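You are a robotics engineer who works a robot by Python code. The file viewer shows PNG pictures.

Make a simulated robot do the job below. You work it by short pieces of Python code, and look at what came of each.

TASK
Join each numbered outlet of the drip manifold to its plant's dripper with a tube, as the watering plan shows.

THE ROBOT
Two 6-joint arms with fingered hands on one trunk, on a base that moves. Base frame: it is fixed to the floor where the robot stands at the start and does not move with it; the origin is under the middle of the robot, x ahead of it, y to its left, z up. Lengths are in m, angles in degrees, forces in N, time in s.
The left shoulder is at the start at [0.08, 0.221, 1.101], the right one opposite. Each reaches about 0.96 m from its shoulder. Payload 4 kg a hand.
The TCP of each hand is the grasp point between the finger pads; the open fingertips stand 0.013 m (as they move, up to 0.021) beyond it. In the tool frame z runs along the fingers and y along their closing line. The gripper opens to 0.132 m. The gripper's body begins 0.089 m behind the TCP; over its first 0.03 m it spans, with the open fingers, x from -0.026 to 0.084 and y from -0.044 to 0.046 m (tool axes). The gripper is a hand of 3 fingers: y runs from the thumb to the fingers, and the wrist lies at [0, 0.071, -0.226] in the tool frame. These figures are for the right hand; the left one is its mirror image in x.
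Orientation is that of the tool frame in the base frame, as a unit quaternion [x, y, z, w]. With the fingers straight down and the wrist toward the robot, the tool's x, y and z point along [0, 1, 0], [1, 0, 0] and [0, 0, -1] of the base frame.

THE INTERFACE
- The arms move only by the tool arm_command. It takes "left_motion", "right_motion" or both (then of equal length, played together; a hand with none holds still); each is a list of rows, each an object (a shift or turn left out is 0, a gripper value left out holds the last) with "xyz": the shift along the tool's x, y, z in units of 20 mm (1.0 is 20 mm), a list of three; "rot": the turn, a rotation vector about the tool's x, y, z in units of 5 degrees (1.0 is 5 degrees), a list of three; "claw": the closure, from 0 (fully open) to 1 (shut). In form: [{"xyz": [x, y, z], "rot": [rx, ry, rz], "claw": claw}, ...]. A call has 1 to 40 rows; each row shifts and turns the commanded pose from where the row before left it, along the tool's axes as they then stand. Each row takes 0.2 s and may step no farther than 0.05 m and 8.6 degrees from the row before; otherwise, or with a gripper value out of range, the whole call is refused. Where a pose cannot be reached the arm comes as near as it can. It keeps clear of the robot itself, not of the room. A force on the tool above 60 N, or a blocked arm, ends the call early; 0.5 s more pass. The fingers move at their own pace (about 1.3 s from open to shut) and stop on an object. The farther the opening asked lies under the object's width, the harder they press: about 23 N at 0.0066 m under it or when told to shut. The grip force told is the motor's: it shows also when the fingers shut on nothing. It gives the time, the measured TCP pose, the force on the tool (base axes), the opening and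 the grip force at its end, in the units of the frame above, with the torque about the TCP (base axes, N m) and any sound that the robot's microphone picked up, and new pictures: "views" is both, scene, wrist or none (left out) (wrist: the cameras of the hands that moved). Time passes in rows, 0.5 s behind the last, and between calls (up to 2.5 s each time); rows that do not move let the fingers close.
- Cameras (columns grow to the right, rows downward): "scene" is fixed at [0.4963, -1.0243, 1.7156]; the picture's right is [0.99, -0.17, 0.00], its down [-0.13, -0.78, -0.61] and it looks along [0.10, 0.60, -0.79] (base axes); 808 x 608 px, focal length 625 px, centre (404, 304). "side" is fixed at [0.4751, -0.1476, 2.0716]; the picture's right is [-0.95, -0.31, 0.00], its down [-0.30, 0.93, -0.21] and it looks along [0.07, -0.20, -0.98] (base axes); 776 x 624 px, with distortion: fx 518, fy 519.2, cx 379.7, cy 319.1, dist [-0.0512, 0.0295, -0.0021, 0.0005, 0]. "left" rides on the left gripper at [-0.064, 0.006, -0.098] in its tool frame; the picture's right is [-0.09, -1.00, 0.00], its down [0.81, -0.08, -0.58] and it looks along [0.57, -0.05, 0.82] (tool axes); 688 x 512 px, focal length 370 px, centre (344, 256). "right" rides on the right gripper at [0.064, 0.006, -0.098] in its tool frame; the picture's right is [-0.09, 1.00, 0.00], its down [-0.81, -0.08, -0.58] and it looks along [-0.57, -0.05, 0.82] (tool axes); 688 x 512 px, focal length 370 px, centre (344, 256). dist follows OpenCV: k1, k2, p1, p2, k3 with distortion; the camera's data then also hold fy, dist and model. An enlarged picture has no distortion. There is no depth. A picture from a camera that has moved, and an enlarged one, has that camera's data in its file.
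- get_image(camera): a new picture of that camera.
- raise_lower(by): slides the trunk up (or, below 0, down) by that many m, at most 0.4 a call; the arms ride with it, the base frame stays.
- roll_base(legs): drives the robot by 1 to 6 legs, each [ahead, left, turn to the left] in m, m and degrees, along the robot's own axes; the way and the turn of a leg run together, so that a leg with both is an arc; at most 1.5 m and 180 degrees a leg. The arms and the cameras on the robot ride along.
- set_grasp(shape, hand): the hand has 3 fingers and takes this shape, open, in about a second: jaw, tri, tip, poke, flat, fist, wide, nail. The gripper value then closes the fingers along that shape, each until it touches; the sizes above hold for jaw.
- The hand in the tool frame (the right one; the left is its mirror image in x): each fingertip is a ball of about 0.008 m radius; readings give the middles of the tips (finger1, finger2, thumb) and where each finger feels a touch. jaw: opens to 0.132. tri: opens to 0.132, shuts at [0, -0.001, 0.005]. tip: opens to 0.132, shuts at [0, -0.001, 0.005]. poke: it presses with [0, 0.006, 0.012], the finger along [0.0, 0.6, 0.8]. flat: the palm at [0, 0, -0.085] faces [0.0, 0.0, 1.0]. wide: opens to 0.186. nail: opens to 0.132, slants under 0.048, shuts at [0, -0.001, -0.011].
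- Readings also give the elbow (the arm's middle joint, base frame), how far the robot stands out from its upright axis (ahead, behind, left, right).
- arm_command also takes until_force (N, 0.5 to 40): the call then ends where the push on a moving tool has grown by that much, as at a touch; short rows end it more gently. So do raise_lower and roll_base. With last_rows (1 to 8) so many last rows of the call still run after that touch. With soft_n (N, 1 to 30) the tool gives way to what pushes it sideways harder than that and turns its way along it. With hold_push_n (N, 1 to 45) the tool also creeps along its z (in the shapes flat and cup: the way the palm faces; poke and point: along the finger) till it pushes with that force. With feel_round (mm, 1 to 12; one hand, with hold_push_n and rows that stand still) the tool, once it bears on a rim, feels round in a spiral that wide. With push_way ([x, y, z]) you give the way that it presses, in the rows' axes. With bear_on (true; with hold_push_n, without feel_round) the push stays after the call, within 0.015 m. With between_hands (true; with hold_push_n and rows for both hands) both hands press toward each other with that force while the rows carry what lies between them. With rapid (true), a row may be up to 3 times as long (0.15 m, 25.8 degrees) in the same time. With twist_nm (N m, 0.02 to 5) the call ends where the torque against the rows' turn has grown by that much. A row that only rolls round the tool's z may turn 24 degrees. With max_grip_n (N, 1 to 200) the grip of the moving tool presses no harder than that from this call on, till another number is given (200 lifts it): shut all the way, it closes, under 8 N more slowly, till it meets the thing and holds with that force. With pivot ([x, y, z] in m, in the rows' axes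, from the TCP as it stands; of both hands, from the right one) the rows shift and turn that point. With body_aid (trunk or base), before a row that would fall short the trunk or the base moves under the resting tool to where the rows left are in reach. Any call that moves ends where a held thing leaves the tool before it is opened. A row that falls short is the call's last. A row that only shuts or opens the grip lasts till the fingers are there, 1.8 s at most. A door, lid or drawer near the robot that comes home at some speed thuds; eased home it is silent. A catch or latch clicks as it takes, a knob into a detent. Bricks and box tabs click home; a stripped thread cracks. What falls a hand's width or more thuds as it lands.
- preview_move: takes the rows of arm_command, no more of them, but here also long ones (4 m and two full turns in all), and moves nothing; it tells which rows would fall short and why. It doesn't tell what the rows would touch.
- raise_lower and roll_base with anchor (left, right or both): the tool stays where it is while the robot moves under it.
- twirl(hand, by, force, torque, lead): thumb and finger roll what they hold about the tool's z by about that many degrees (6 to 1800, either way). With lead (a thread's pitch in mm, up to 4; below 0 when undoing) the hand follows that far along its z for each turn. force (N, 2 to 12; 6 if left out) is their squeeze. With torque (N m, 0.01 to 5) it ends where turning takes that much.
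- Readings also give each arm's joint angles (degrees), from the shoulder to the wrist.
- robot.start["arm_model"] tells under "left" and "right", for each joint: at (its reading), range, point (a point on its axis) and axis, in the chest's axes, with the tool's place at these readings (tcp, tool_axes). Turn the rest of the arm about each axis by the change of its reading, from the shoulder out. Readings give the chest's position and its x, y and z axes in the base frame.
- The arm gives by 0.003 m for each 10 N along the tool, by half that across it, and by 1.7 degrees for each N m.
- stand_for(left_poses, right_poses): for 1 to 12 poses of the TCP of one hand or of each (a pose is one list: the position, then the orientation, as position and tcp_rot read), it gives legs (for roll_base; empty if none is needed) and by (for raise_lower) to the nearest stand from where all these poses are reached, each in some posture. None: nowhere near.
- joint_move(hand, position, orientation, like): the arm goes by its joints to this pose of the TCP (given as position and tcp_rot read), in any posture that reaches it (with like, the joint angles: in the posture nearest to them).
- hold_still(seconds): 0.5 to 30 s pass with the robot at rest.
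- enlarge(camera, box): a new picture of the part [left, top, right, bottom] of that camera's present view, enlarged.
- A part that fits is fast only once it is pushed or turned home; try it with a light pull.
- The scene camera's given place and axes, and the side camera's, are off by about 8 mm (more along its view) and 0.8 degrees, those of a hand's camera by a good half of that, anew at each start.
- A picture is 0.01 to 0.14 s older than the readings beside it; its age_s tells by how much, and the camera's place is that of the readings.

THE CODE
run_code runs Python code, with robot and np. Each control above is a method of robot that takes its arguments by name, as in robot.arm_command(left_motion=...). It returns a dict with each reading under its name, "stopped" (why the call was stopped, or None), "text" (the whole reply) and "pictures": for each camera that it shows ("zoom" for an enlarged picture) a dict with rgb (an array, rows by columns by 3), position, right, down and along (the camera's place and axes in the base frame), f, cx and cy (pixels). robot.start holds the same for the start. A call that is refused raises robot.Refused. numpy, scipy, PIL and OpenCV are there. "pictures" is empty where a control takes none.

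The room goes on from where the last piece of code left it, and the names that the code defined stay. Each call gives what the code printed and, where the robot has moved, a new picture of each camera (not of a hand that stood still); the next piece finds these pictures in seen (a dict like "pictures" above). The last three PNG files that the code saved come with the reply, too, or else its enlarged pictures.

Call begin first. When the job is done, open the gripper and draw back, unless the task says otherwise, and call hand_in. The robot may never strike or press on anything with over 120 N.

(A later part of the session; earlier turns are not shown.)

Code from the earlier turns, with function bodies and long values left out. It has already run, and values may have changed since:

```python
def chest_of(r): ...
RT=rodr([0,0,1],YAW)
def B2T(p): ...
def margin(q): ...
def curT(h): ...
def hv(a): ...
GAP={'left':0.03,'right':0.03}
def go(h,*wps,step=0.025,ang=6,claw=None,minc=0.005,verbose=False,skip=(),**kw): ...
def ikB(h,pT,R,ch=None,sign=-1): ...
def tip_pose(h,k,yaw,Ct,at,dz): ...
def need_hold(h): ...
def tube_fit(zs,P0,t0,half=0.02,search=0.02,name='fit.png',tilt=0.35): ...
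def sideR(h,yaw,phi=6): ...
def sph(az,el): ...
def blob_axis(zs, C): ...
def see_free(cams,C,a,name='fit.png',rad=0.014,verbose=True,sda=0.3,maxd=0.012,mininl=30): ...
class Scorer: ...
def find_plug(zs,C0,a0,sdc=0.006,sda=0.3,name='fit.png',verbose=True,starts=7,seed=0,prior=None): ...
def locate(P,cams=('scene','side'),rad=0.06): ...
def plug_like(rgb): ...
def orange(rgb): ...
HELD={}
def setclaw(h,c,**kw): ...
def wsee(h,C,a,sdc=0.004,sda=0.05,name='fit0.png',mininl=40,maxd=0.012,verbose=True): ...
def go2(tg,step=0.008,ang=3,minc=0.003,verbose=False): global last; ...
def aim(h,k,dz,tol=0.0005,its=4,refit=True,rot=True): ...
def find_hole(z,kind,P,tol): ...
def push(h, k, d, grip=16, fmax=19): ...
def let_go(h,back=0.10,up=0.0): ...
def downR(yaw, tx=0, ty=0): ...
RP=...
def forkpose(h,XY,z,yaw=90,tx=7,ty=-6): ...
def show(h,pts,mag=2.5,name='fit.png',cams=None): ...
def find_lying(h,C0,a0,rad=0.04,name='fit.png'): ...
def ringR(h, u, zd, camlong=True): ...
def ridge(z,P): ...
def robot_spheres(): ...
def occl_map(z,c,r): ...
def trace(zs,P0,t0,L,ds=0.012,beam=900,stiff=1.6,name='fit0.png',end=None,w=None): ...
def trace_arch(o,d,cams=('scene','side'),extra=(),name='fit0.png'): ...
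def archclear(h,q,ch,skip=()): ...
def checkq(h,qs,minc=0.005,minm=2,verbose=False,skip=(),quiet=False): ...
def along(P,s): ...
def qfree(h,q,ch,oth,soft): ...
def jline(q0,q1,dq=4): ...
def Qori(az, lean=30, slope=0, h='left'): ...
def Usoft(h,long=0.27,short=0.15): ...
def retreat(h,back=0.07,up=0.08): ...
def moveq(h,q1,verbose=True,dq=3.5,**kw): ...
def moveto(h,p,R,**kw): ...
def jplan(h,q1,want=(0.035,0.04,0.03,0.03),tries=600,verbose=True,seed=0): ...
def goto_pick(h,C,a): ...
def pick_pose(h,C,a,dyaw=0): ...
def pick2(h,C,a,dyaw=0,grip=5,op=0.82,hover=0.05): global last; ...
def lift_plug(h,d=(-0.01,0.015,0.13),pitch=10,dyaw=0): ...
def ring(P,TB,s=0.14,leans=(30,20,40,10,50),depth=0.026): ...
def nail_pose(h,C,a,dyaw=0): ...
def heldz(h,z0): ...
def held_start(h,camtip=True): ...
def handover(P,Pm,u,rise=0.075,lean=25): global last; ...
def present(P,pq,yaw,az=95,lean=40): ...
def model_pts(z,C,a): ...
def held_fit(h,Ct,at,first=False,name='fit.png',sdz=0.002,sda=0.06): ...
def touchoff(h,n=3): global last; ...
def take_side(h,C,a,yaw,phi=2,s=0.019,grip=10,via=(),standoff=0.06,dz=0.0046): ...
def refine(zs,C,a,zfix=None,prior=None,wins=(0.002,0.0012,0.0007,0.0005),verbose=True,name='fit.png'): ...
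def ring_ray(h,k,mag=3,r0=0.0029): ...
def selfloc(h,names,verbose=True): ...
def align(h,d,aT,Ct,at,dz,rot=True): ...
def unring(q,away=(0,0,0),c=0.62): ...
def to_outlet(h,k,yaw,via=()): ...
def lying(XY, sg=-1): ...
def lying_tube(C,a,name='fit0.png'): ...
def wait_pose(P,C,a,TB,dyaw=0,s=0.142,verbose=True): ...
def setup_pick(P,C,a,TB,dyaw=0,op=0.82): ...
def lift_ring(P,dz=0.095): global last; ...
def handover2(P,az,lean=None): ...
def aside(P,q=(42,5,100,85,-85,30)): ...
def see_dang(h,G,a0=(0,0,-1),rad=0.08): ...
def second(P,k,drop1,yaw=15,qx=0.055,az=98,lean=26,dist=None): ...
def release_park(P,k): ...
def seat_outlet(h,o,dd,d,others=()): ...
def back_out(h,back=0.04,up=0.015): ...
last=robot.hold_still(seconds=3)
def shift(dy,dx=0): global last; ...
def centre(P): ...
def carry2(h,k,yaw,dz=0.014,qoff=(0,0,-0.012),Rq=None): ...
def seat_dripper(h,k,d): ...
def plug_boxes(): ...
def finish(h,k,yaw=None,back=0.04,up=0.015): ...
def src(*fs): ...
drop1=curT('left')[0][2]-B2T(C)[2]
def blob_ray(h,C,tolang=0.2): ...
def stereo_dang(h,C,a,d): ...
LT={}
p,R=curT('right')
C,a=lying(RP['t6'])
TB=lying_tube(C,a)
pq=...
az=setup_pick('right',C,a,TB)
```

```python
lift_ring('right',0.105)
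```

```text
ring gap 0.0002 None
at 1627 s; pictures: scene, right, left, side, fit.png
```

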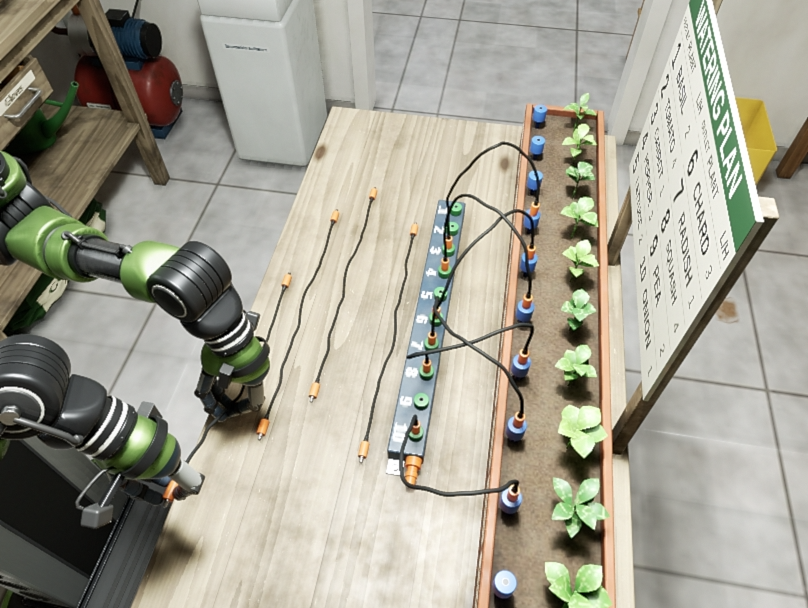

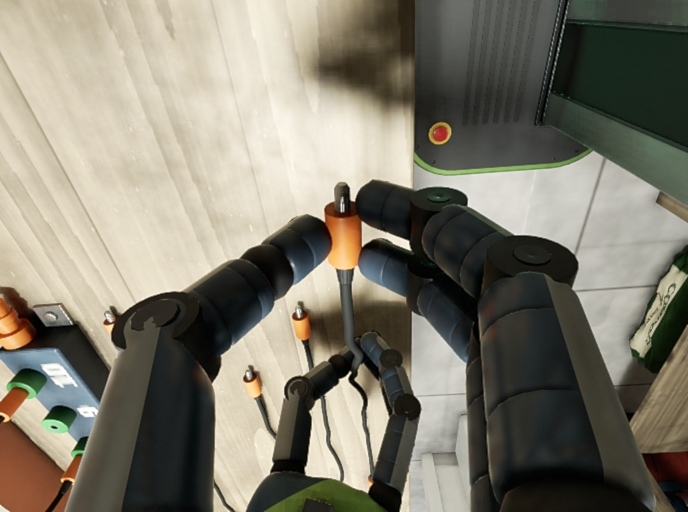

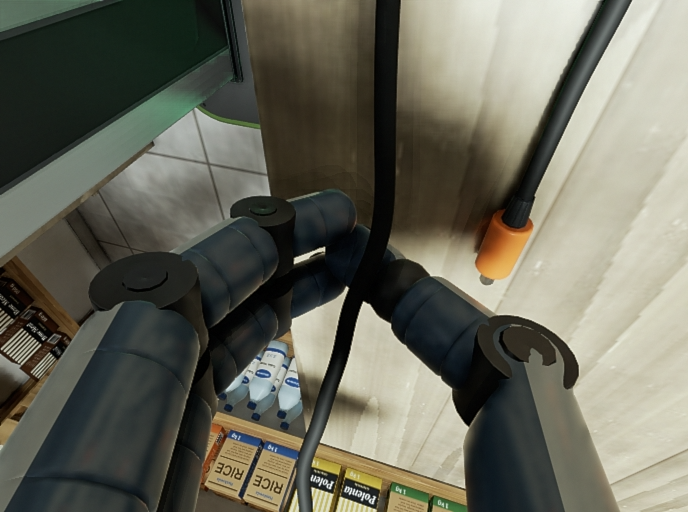

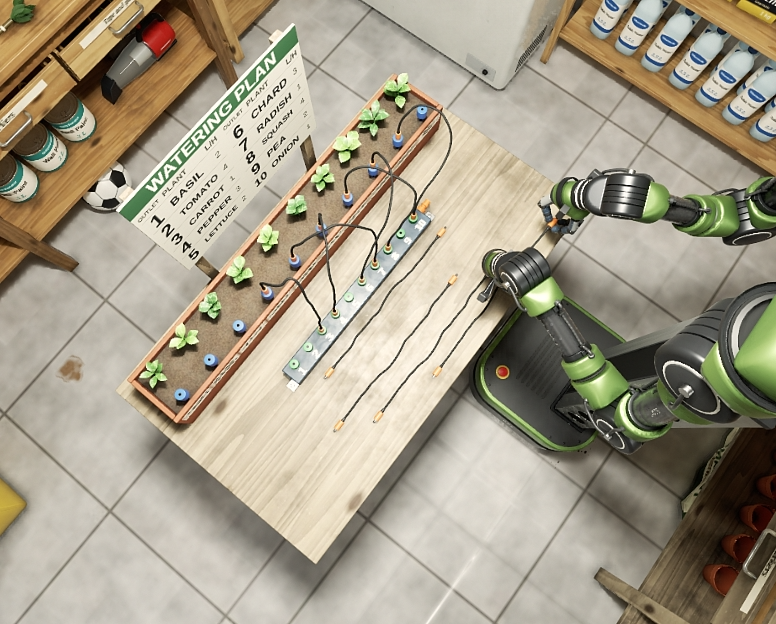

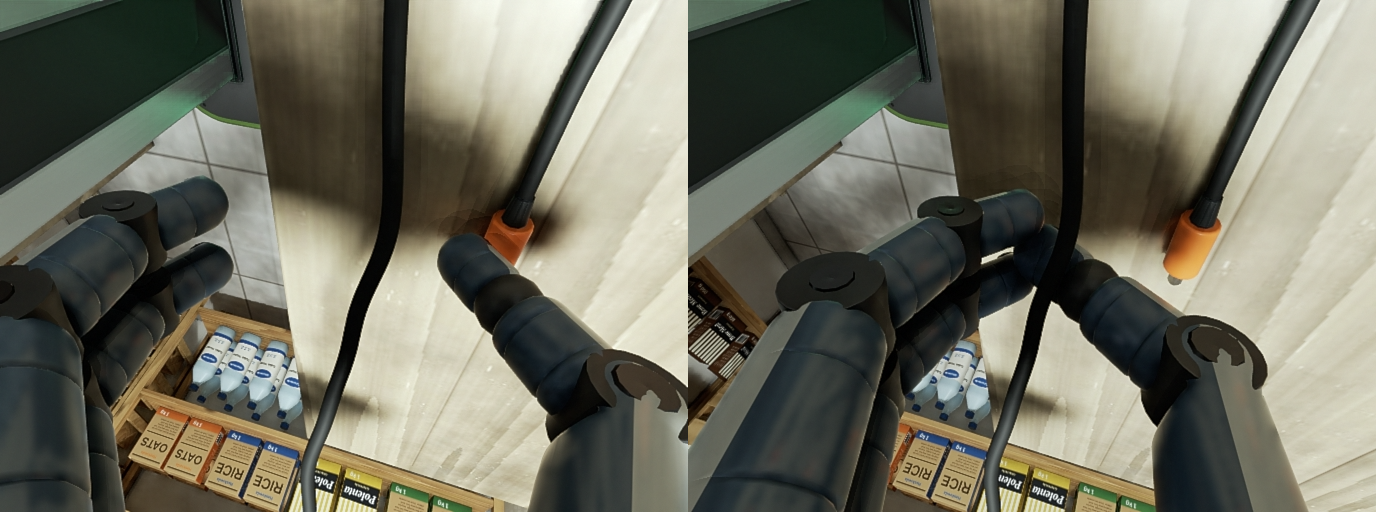

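```python
handover2('right',az);h='right'
aside(h,(30,5,100,85,-85,30));print(curT('left')[0],np.round(last['left_joint angles']))
```

```text
left 8 (0.0339, 't0', 'table') [ -13.  -10.  139.    5. -102. -162.]
right 8 (0.1116, 'f0', 'table') [ -41.  -11.  139.  -25.  -95. -149.]
arms 0.075
heard None
right vias 0 rows 62 end [ 30.   5. 100.  85. -85.  30.] [[-0.27, -0.43, 1.06], [-0.22, -0.35, 1.06], [-0.11, -0.36, 1.1], [-0.02, -0.48, 1.12], [0.01, -0.63, 1.1], [0.01, -0.64, 1.1]]
[-0.2772 -0.2235  1.0295] [ -14.  -10.    0.  140.    5. -103. -162.]
at 1650 s; pictures: scene, right, left, side
```

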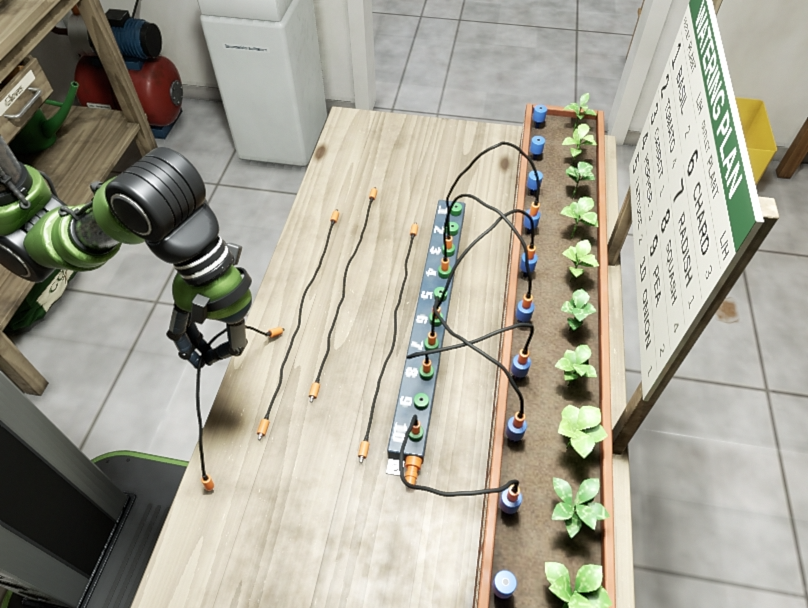

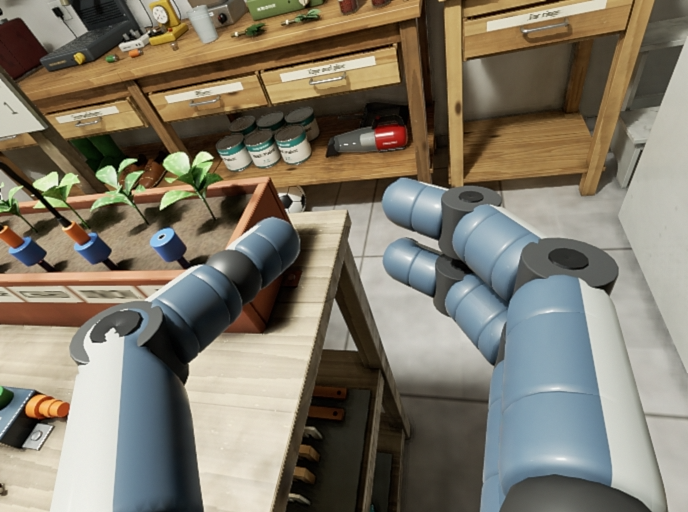

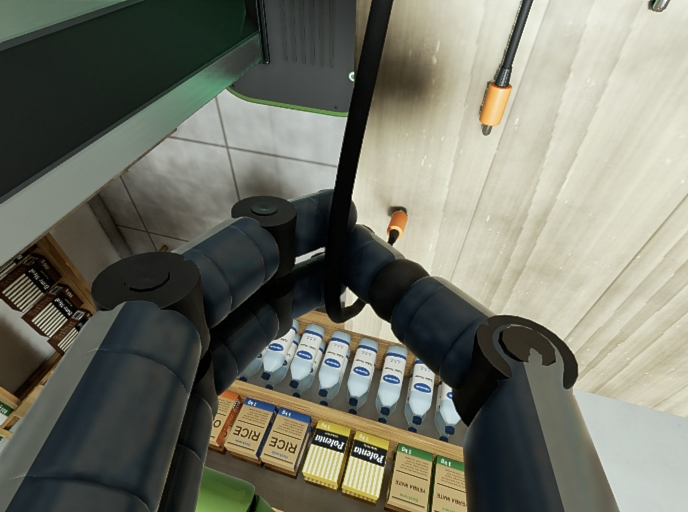

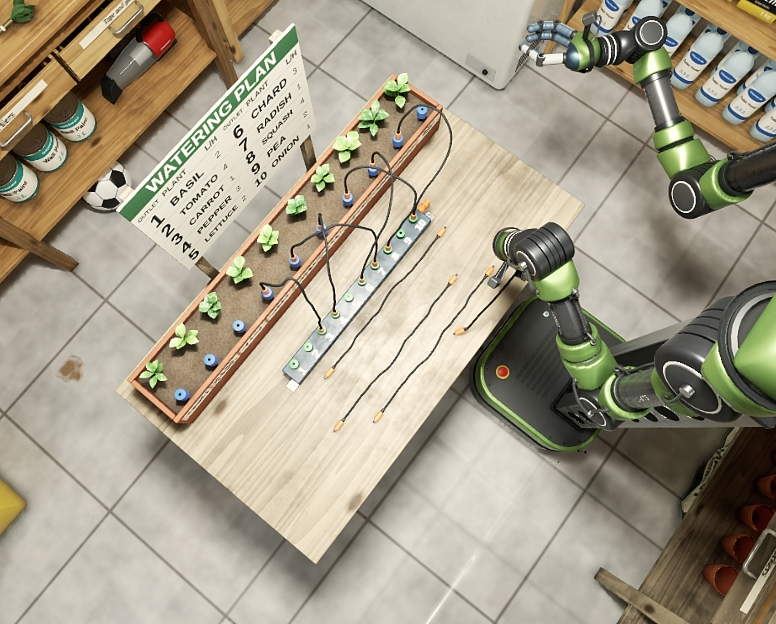

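```python
ch=chest_of(last);Ct0,at0=np.array([-0.0077,0,0.0043]),np.array([-0.993,-0.12,0.0]);g0=dict(GAP)
for yaw in (20,30,38,45):
    out=[]
    for gap in (0.012,0.028):
        GAP['right']=gap
        pt,Rt=tip_pose('right','D10',yaw,Ct0,at0,0.0)
        for P_ in (pt+[0,0,-0.009],pt+[0,0,0.026],pt+[0,0,0.042]-0.05*hv(yaw)+[0,-0.015,0],pt-0.06*hv(yaw)+[0,-0.015,0.012]):
            q=ikB('right',P_,Rt);out.append(archclear('right',q,ch)[:2])
    print(yaw,np.round(q),out)
GAP.update(g0)
pq,Rq=curT('left');go('left',(pq+[0.04,-0.06,0.10],Qori(94,5,8)),step=0.009,ang=2,verbose=True)
```

```text
20 [  6.   7.  82.  86. -67.  -4.] [(0.062, 'cam'), (0.046, 't2'), (0.048, 't2'), (0.064, 't2'), (0.062, 'cam'), (0.044, 't2'), (0.043, 't2'), (0.06, 't2')]
30 [ 10.  13.  74.  86. -81.  -7.] [(0.074, 't0'), (0.049, 't2'), (0.065, 't2'), (0.082, 't2'), (0.068, 't0'), (0.046, 't2'), (0.061, 't2'), (0.078, 't2')]
38 [ 13.  20.  65.  85. -91. -11.] [(0.075, 't0'), (0.053, 't2'), (0.077, 't1'), (0.096, 't2'), (0.07, 't0'), (0.05, 't2'), (0.072, 't1'), (0.092, 't1')]
45 [ 14.  27.  54.  84. -99. -15.] [(0.076, 't0'), (0.058, 't2'), (0.085, 't0'), (0.104, 't0'), (0.072, 't0'), (0.055, 't2'), (0.079, 't0'), (0.099, 't0')]
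Traceback (most recent call last):
  File "code180", line 11, in <module>
    pq,Rq=curT('left');go('left',(pq+[0.04,-0.06,0.10],Qori(94,5,8)),step=0.009,ang=2,verbose=True)
                       ~~^^^^^^^^^^^^^^^^^^^^^^^^^^^^^^^^^^^^^^^^^^^^^^^^^^^^^^^^^^^^^^^^^^^^^^^^^^
  File "code26", line 3, in go
    poses=plan(h,wps,step,ang);check(h,poses,minc,verbose=verbose,skip=skip)
                               ~~~~~^^^^^^^^^^^^^^^^^^^^^^^^^^^^^^^^^^^^^^^^
  File "code25", line 17, in check
    checkq(h,qs,minc,minm,verbose,skip);return qs
    ~~~~~~^^^^^^^^^^^^^^^^^^^^^^^^^^^^^
  File "code93", line 67, in checkq
    if bad: raise Bad(msg)
            ^^^^^^^^^^^^^^
Bad: left margin 0 clear (0.1621, 't0', 'table') arms (0.235, 'wrist', 'upper') arch (0.191, 't2', 'O8') dq 2 end [ -35.    1.  147.  -23. -106. -152.]
at 1650 s; pictures: none, as the robot has not moved
```

```python
pq,Rq=curT('left');go('left',(pq+[0.11,-0.06,0.11],Qori(94,5,8)),step=0.009,ang=2,verbose=True)
G=present(h,[0.0,-0.575,1.30],25,az=92);print(G)
C,a=see_dang(h,G+[0,0,0.03]);drop1=curT('left')[0][2]-B2T(C)[2];print('drop1',drop1)
```

```text
left margin 7 clear (0.1607, 't0', 'table') arms (0.279, 'wrist', 'upper') arch (0.159, 't2', 'O8') dq 1 end [ -28.   10.  138.  -18. -104. -156.]
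left margin 9 clear (0.1849, 'elbow', 'table') arms (0.122, 'f1', 'cam') arch (0.169, 't1', 'O8') dq 2 end [ -54.   48.   85.  -59.  -73. -140.]
right vias 0 rows 9 end [ 29. -13. 107.  88. -95.   5.] [[-0.0, -0.63, 1.09], [-0.03, -0.61, 1.07], [-0.06, -0.59, 1.06], [-0.08, -0.56, 1.05], [-0.11, -0.54, 1.05], [-0.11, -0.54, 1.05]]
[-0.0016 -0.4918  1.0434]
Traceback (most recent call last):
  File "code181", line 3, in <module>
    C,a=see_dang(h,G+[0,0,0.03]);drop1=curT('left')[0][2]-B2T(C)[2];print('drop1',drop1)
        ~~~~~~~~^^^^^^^^^^^^^^^^
  File "code143", line 10, in see_dang
    if e>rad: raise Bad('nearest blob %.3f off'%e)
              ^^^^^^^^^^^^^^^^^^^^^^^^^^^^^^^^^^^^
Bad: nearest blob 0.215 off
at 1668 s; pictures: scene, right, left, side
```

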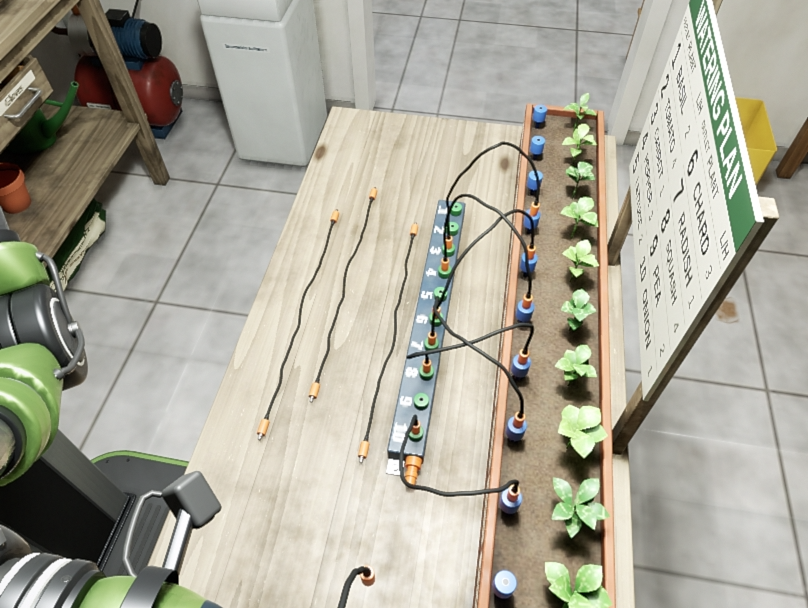

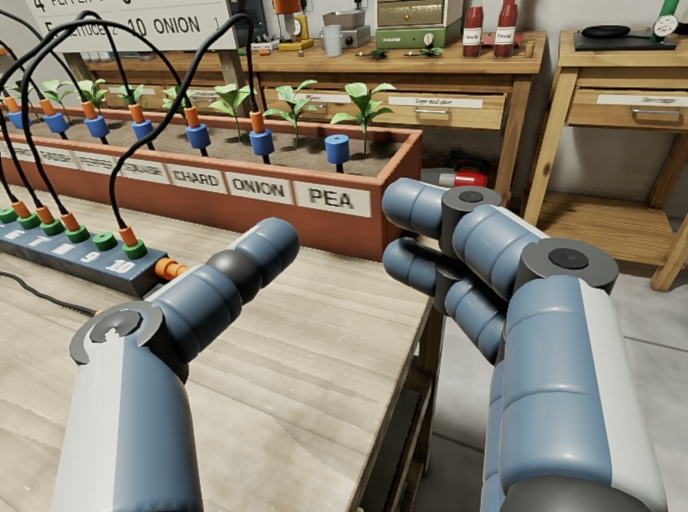

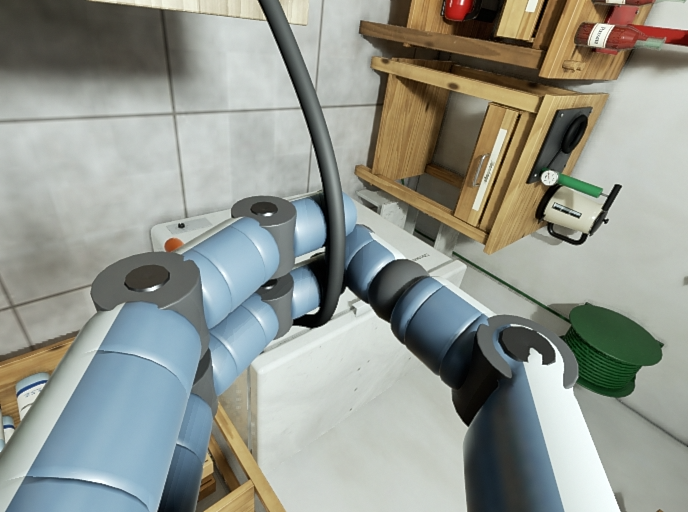

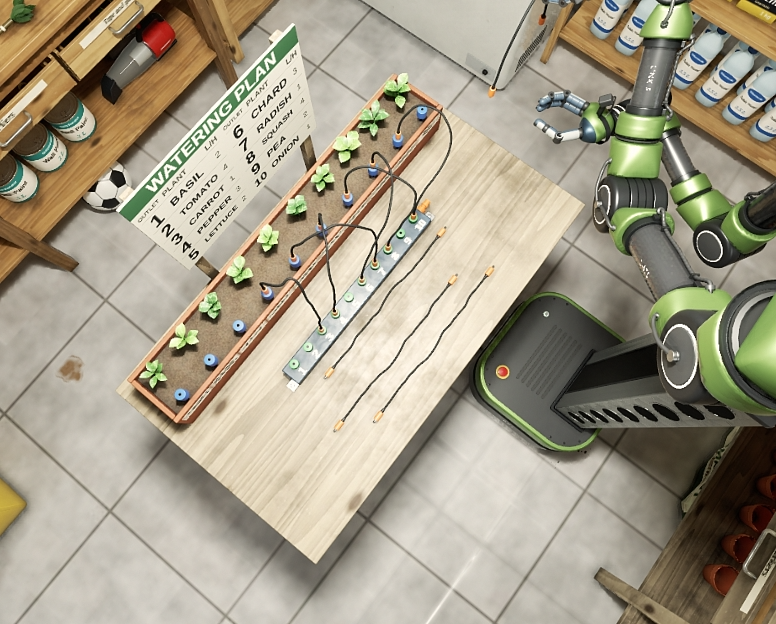

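```python
p,R=curT(h);go(h,(p+[-0.005,0.005,0.06],R),verbose=True)
C,a=see_dang(h,G+[-0.02,0.01,0.08]);drop1=curT('left')[0][2]-B2T(C)[2];print('drop1',drop1)
```

```text
right margin 20 clear (0.1783, 'ring', 'table') arms (0.114, 'cam', 'fore1') arch (0.191, 't0', 'O10') dq 4 end [ 28. -13. 117.  89. -95.  15.]
ray depth 0.239 by size 0.266 score 0.8
dangling [-0.0079 -0.468   1.1198] [-0.013  0.015 -1.   ] [42, 46] 1
drop1 0.17854361669749008
at 1669 s; pictures: scene, right, side, fit0.png
```

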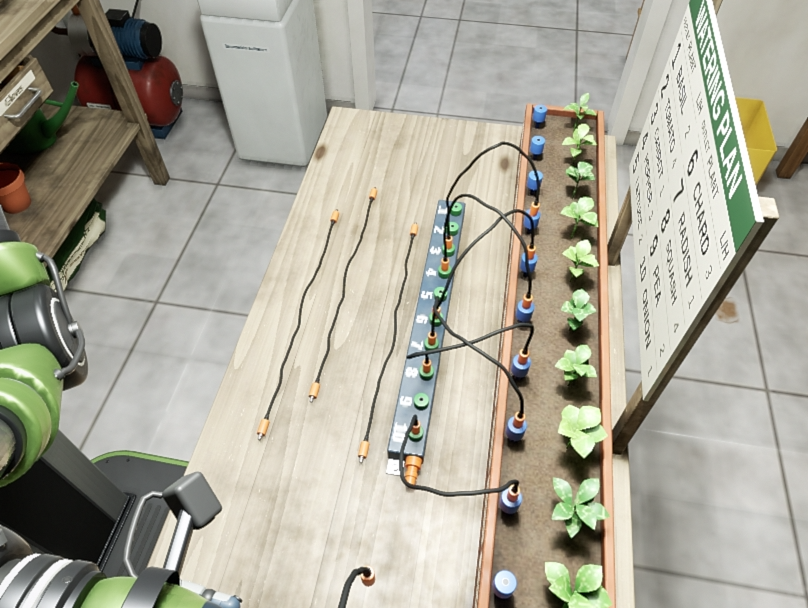

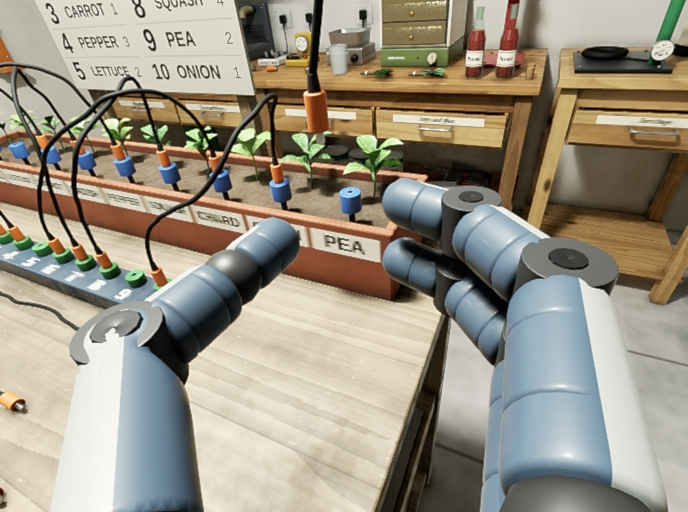

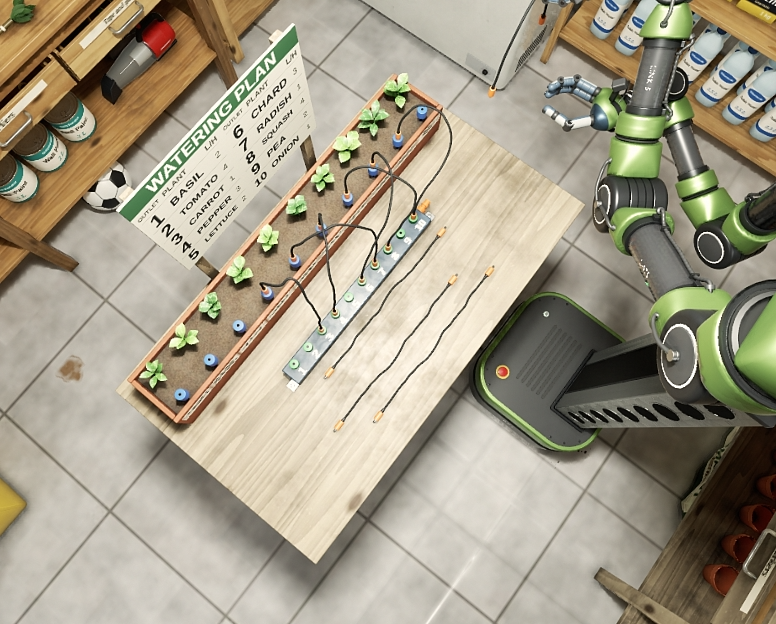

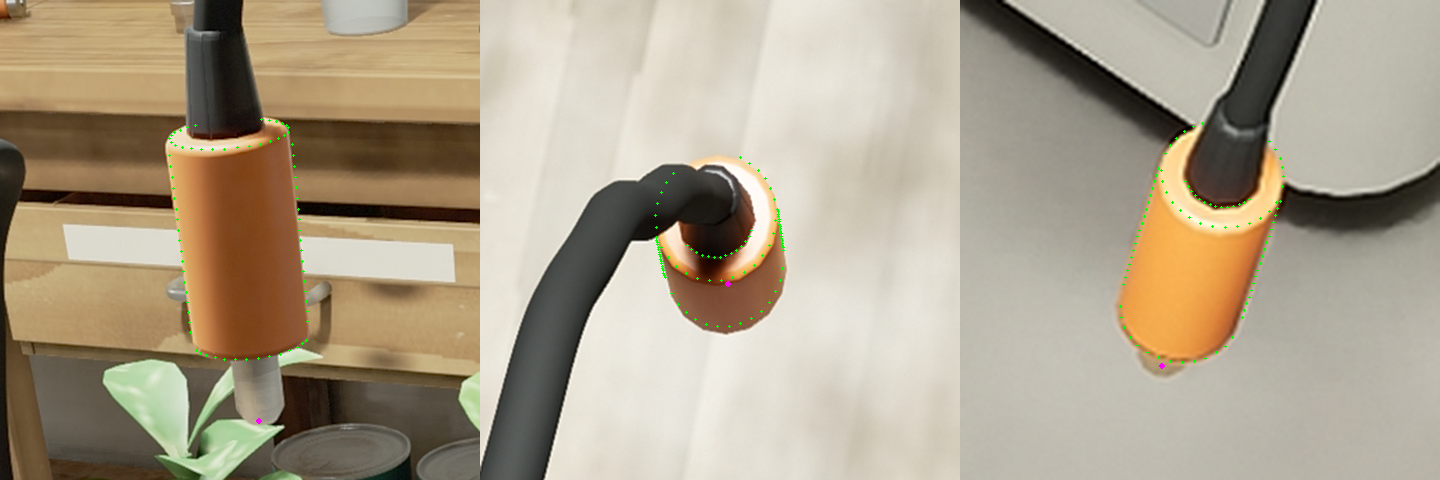

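```python
take_side(h,C,a,25,phi=1)
```

```text
right margin 23 clear (0.1938, 'fore1', 'table') arms (0.108, 'ring', 'fore1') arch (0.141, 't0', 'O10') dq 3 end [ 18.  -9. 115.  88. -84.  18.]
plug C [-0.0066 -0.467   1.1189] a [-0.023 -0.004 -1.   ] inl [70] [0.66]
offset in tool axes [-0.9 -0.2 -0.1] [63]
offset in tool axes [ 0.1 -0.2  0.2] [66]
touch depth mm (upper,lower,thumb) [-2.2  0.8  0.2]
regrasp
offset in tool axes [ 1.4  0.4 -0. ] [60]
offset in tool axes [0.  0.6 0.1] [64]
touch depth mm (upper,lower,thumb) [-2.3 -0.4 -0.2]
regrasp
offset in tool axes [-0.3  0.2  1.8] [61]
offset in tool axes [ 0.8  0.  -0.4] [62]
offset in tool axes [ 0.1  0.1 -0.3] [66]
touch depth mm (upper,lower,thumb) [0.9 1.7 0.9]
held C [-6.3  0.2  6.7] a [-0.982 -0.15   0.118] tip [-26.   -2.8   9.1] 35
at 1688 s; pictures: scene, right, side, fit0.png, fit.png
```

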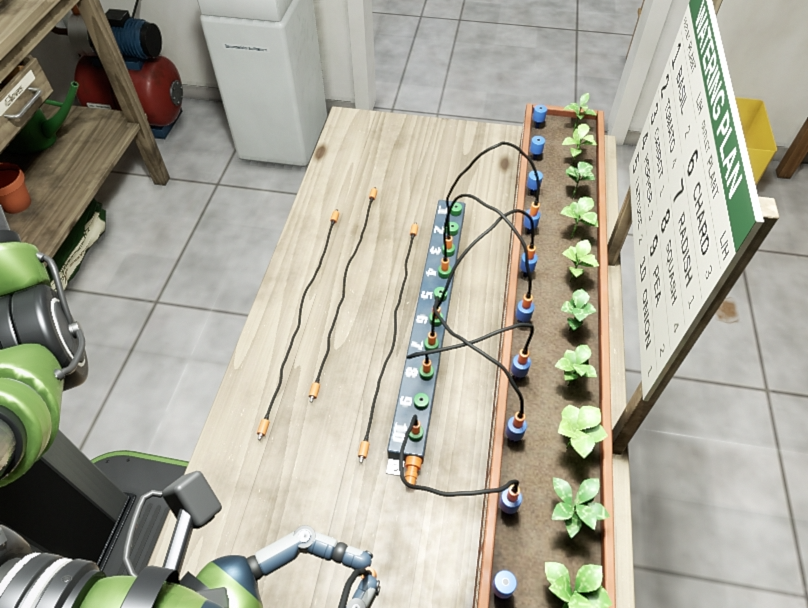

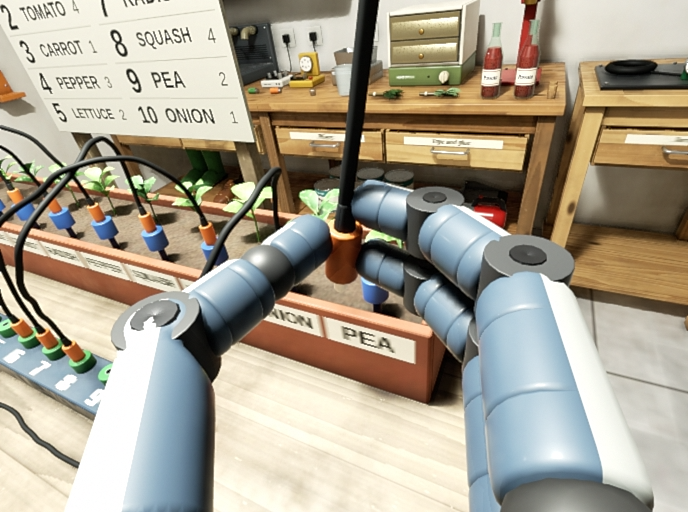

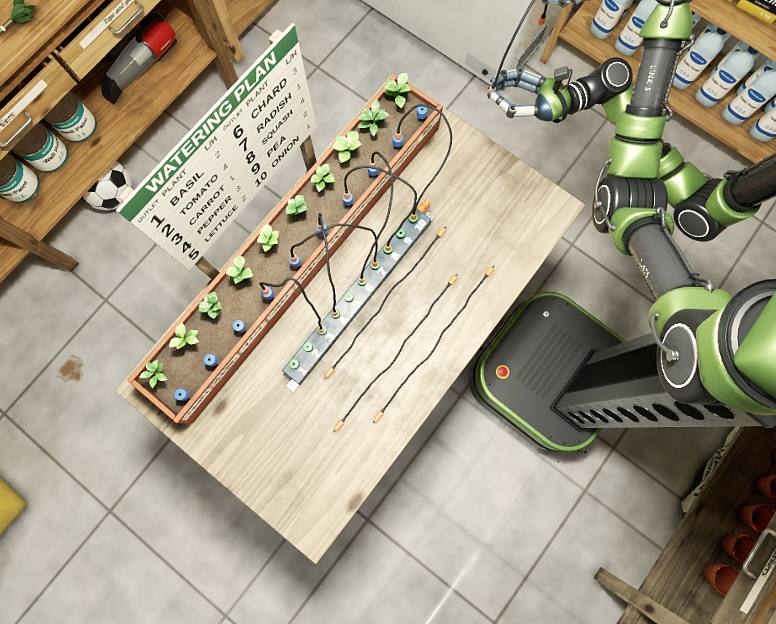

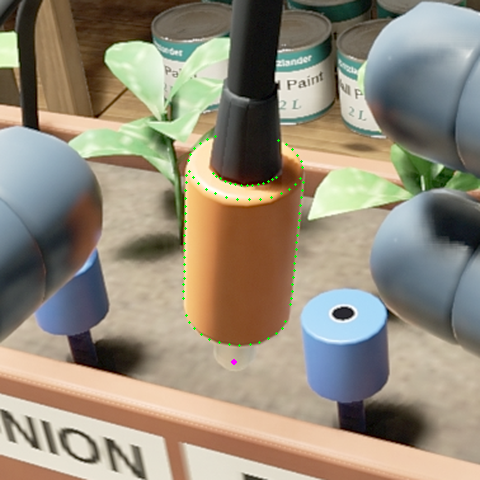

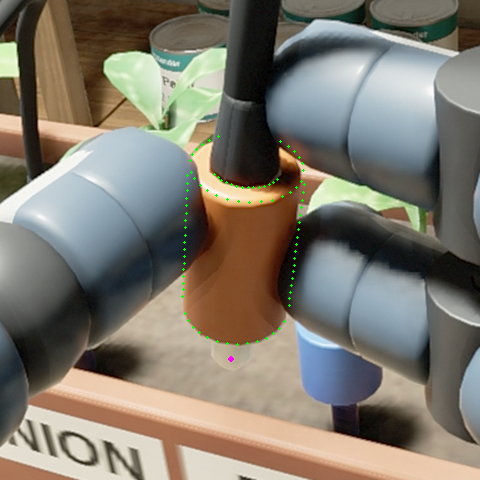

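```python
last=robot.hold_still(seconds=3);touchoff(h,3);HELD[h]=held_fit(h,*HELD[h]);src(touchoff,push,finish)
```

```text
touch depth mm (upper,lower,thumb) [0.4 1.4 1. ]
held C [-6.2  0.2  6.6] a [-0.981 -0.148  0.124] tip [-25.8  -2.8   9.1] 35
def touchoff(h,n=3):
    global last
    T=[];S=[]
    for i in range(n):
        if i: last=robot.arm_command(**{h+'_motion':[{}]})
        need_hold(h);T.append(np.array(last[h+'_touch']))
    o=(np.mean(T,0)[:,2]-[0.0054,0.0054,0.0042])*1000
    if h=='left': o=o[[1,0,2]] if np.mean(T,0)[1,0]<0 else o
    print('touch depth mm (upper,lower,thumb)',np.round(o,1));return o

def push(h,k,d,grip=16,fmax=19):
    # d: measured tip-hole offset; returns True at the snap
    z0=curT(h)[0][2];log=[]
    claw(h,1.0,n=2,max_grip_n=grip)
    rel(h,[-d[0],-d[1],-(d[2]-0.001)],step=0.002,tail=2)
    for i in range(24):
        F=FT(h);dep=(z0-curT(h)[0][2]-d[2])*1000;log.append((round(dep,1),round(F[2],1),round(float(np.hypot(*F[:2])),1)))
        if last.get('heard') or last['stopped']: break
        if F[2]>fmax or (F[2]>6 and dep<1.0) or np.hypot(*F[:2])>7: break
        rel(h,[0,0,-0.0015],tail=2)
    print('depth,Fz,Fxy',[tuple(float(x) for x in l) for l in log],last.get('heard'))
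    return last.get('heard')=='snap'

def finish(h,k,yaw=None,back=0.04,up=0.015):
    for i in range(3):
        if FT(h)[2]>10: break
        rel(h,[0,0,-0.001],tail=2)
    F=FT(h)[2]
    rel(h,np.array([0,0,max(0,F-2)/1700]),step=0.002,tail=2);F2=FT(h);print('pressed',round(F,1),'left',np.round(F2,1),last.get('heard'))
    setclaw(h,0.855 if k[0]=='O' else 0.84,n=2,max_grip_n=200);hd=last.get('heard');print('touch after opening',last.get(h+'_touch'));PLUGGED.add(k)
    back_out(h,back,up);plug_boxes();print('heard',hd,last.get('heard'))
at 1692 s; pictures: scene, side, fit.png
```

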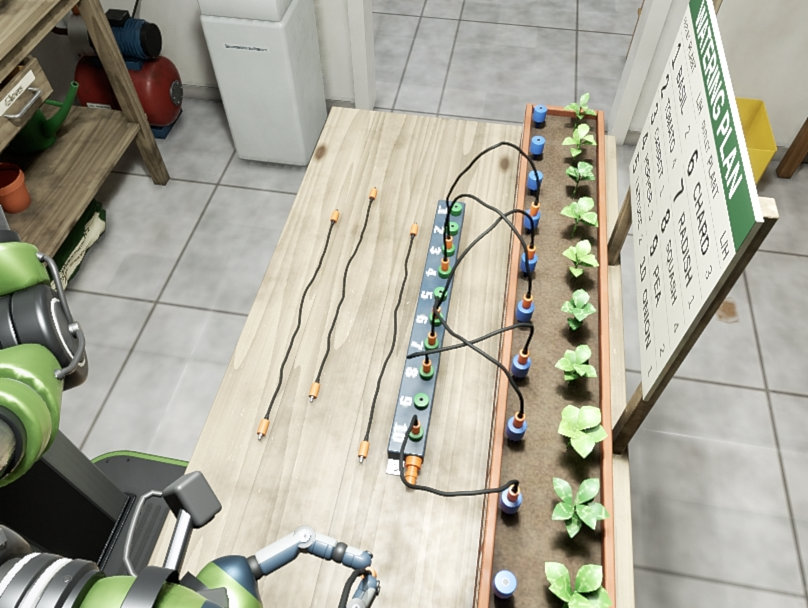

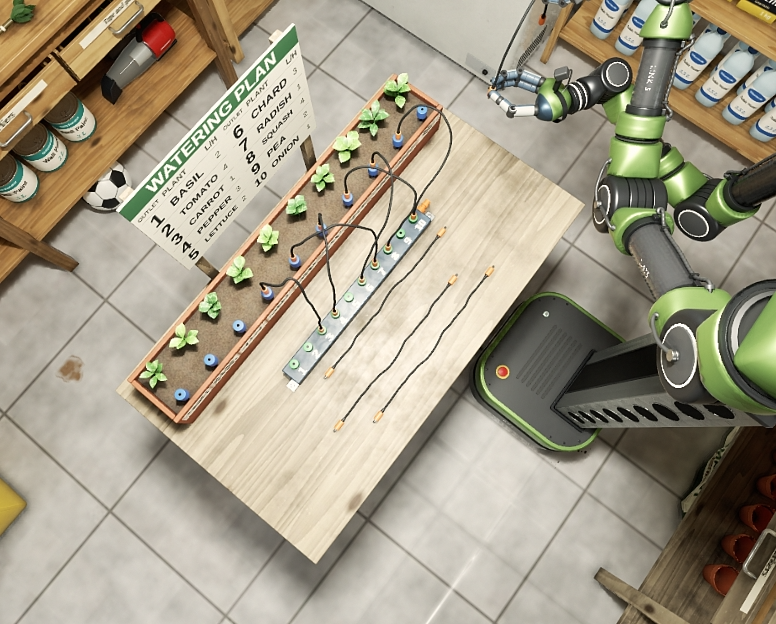

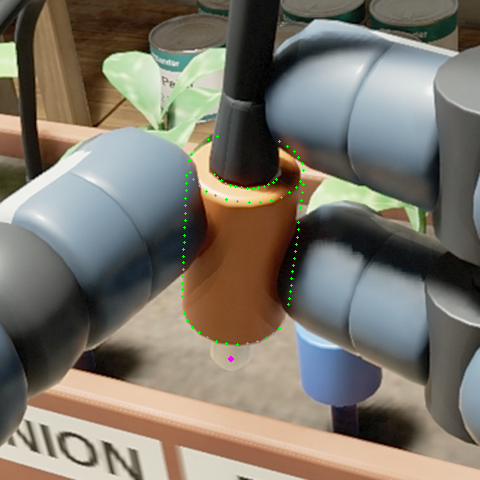

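```python
carry2(h,'D10',25);d=aim(h,'D10',0.008,tol=0.0006)
```

```text
arch (0.044, 't2', 'O10')
touch depth mm (upper,lower,thumb) [0.6 1.2 0.8]
held C [-6.2  0.2  6.6] a [-0.984 -0.137  0.111] tip [-25.9  -2.6   8.8] 35
selfloc ['D10'] [ 0.1 -1.4 -0.4] [-0.  0. -0.]
tip-hole [-2.  -2.3 14.9] tilt [-0.9 -1. ]
selfloc ['D10'] [ 0.2 -1.  -0.2] [-0. -0. -0.]
tip-hole [0.8 0.3 7.2] tilt [ 0.1 -0.1]
held C [-6.3  0.1  6.6] a [-0.985 -0.138  0.107] tip [-26.   -2.6   8.7] 35
selfloc ['D10'] [-0.1 -1.6 -0.7] [-0.01  0.   -0.  ]
tip-hole [-1.   0.4  8.7] tilt [-0.1 -0.2]
selfloc ['D10'] [-0.5 -0.  -0.4] [-0.  0.  0.]
tip-hole [0.9 0.5 6.4] tilt [-0.1 -0.2]
at 1702 s; pictures: scene, right, left, side, fit.png
```

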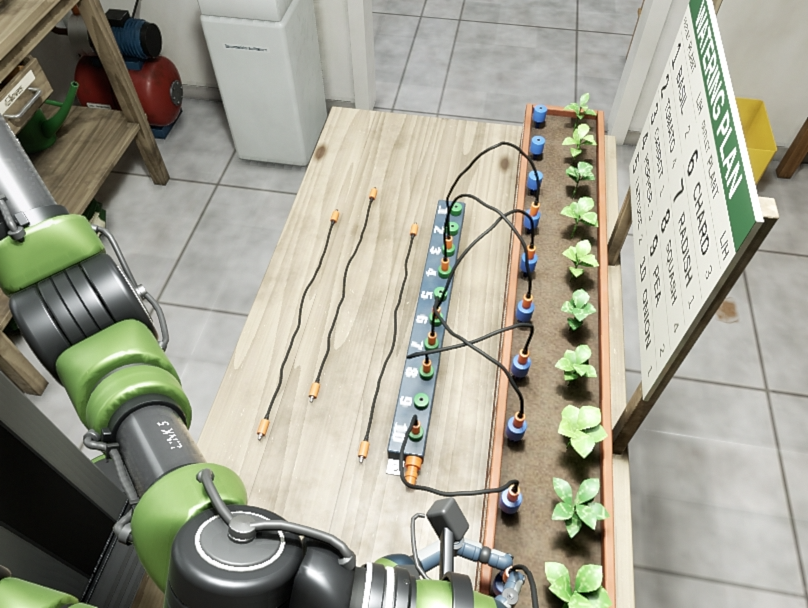

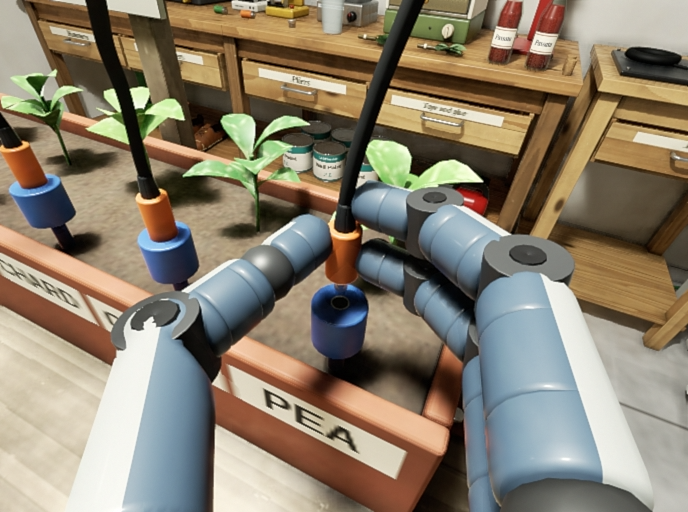

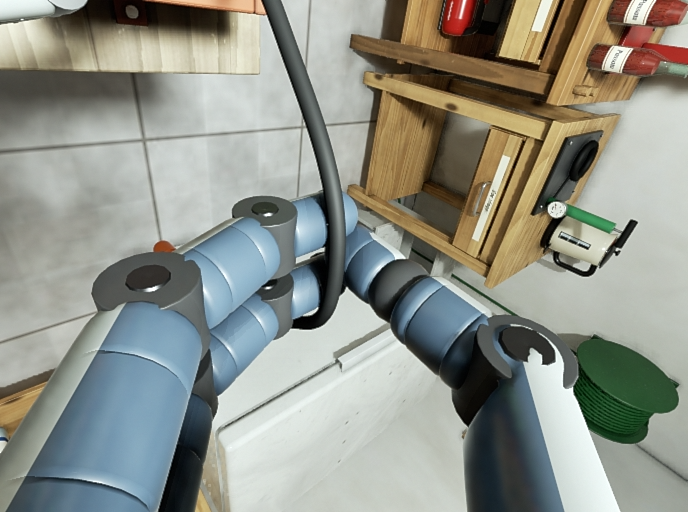

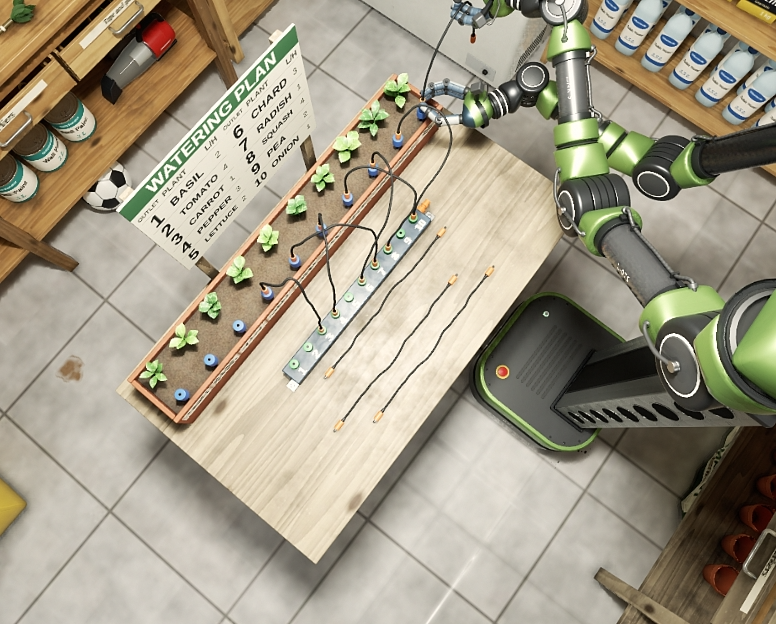

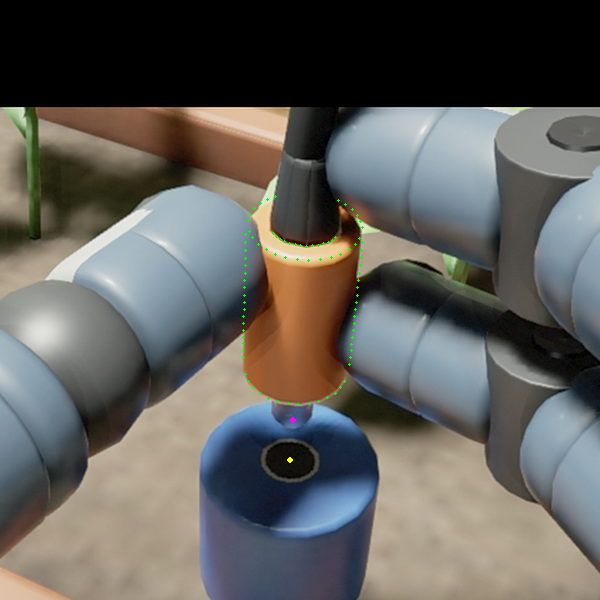

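```python
seat_dripper(h,'D10',d)
```

```text
depth,Fz,Fxy [(-1.9, -0.1, 0.1), (-1.2, 1.3, 1.2), (0.8, 2.3, 0.7), (1.5, 3.6, 2.1), (2.0, 4.1, 0.6), (2.7, 5.5, 1.3), (3.6, 7.9, 1.0), (3.4, 8.6, 1.2), (3.7, 10.1, 3.0), (6.1, 11.0, 2.3), (8.8, 8.9, 2.7)] snap
pressed 10.8 left [-1.7  1.8  1.3] None
touch after opening None
heard None None
D10 shoulder gap mm -0.6 tilt [-1.3  0.2] [51, 48]
right margin 35 clear (0.0396, 'f0', 'D10') arms (0.084, 'cam', 'f2') arch (0.057, 't2', 'O10') dq 2 end [ 11.   4.  94.  76. -80.  10.]
at 1721 s; pictures: scene, right, left, side, fit.png
```

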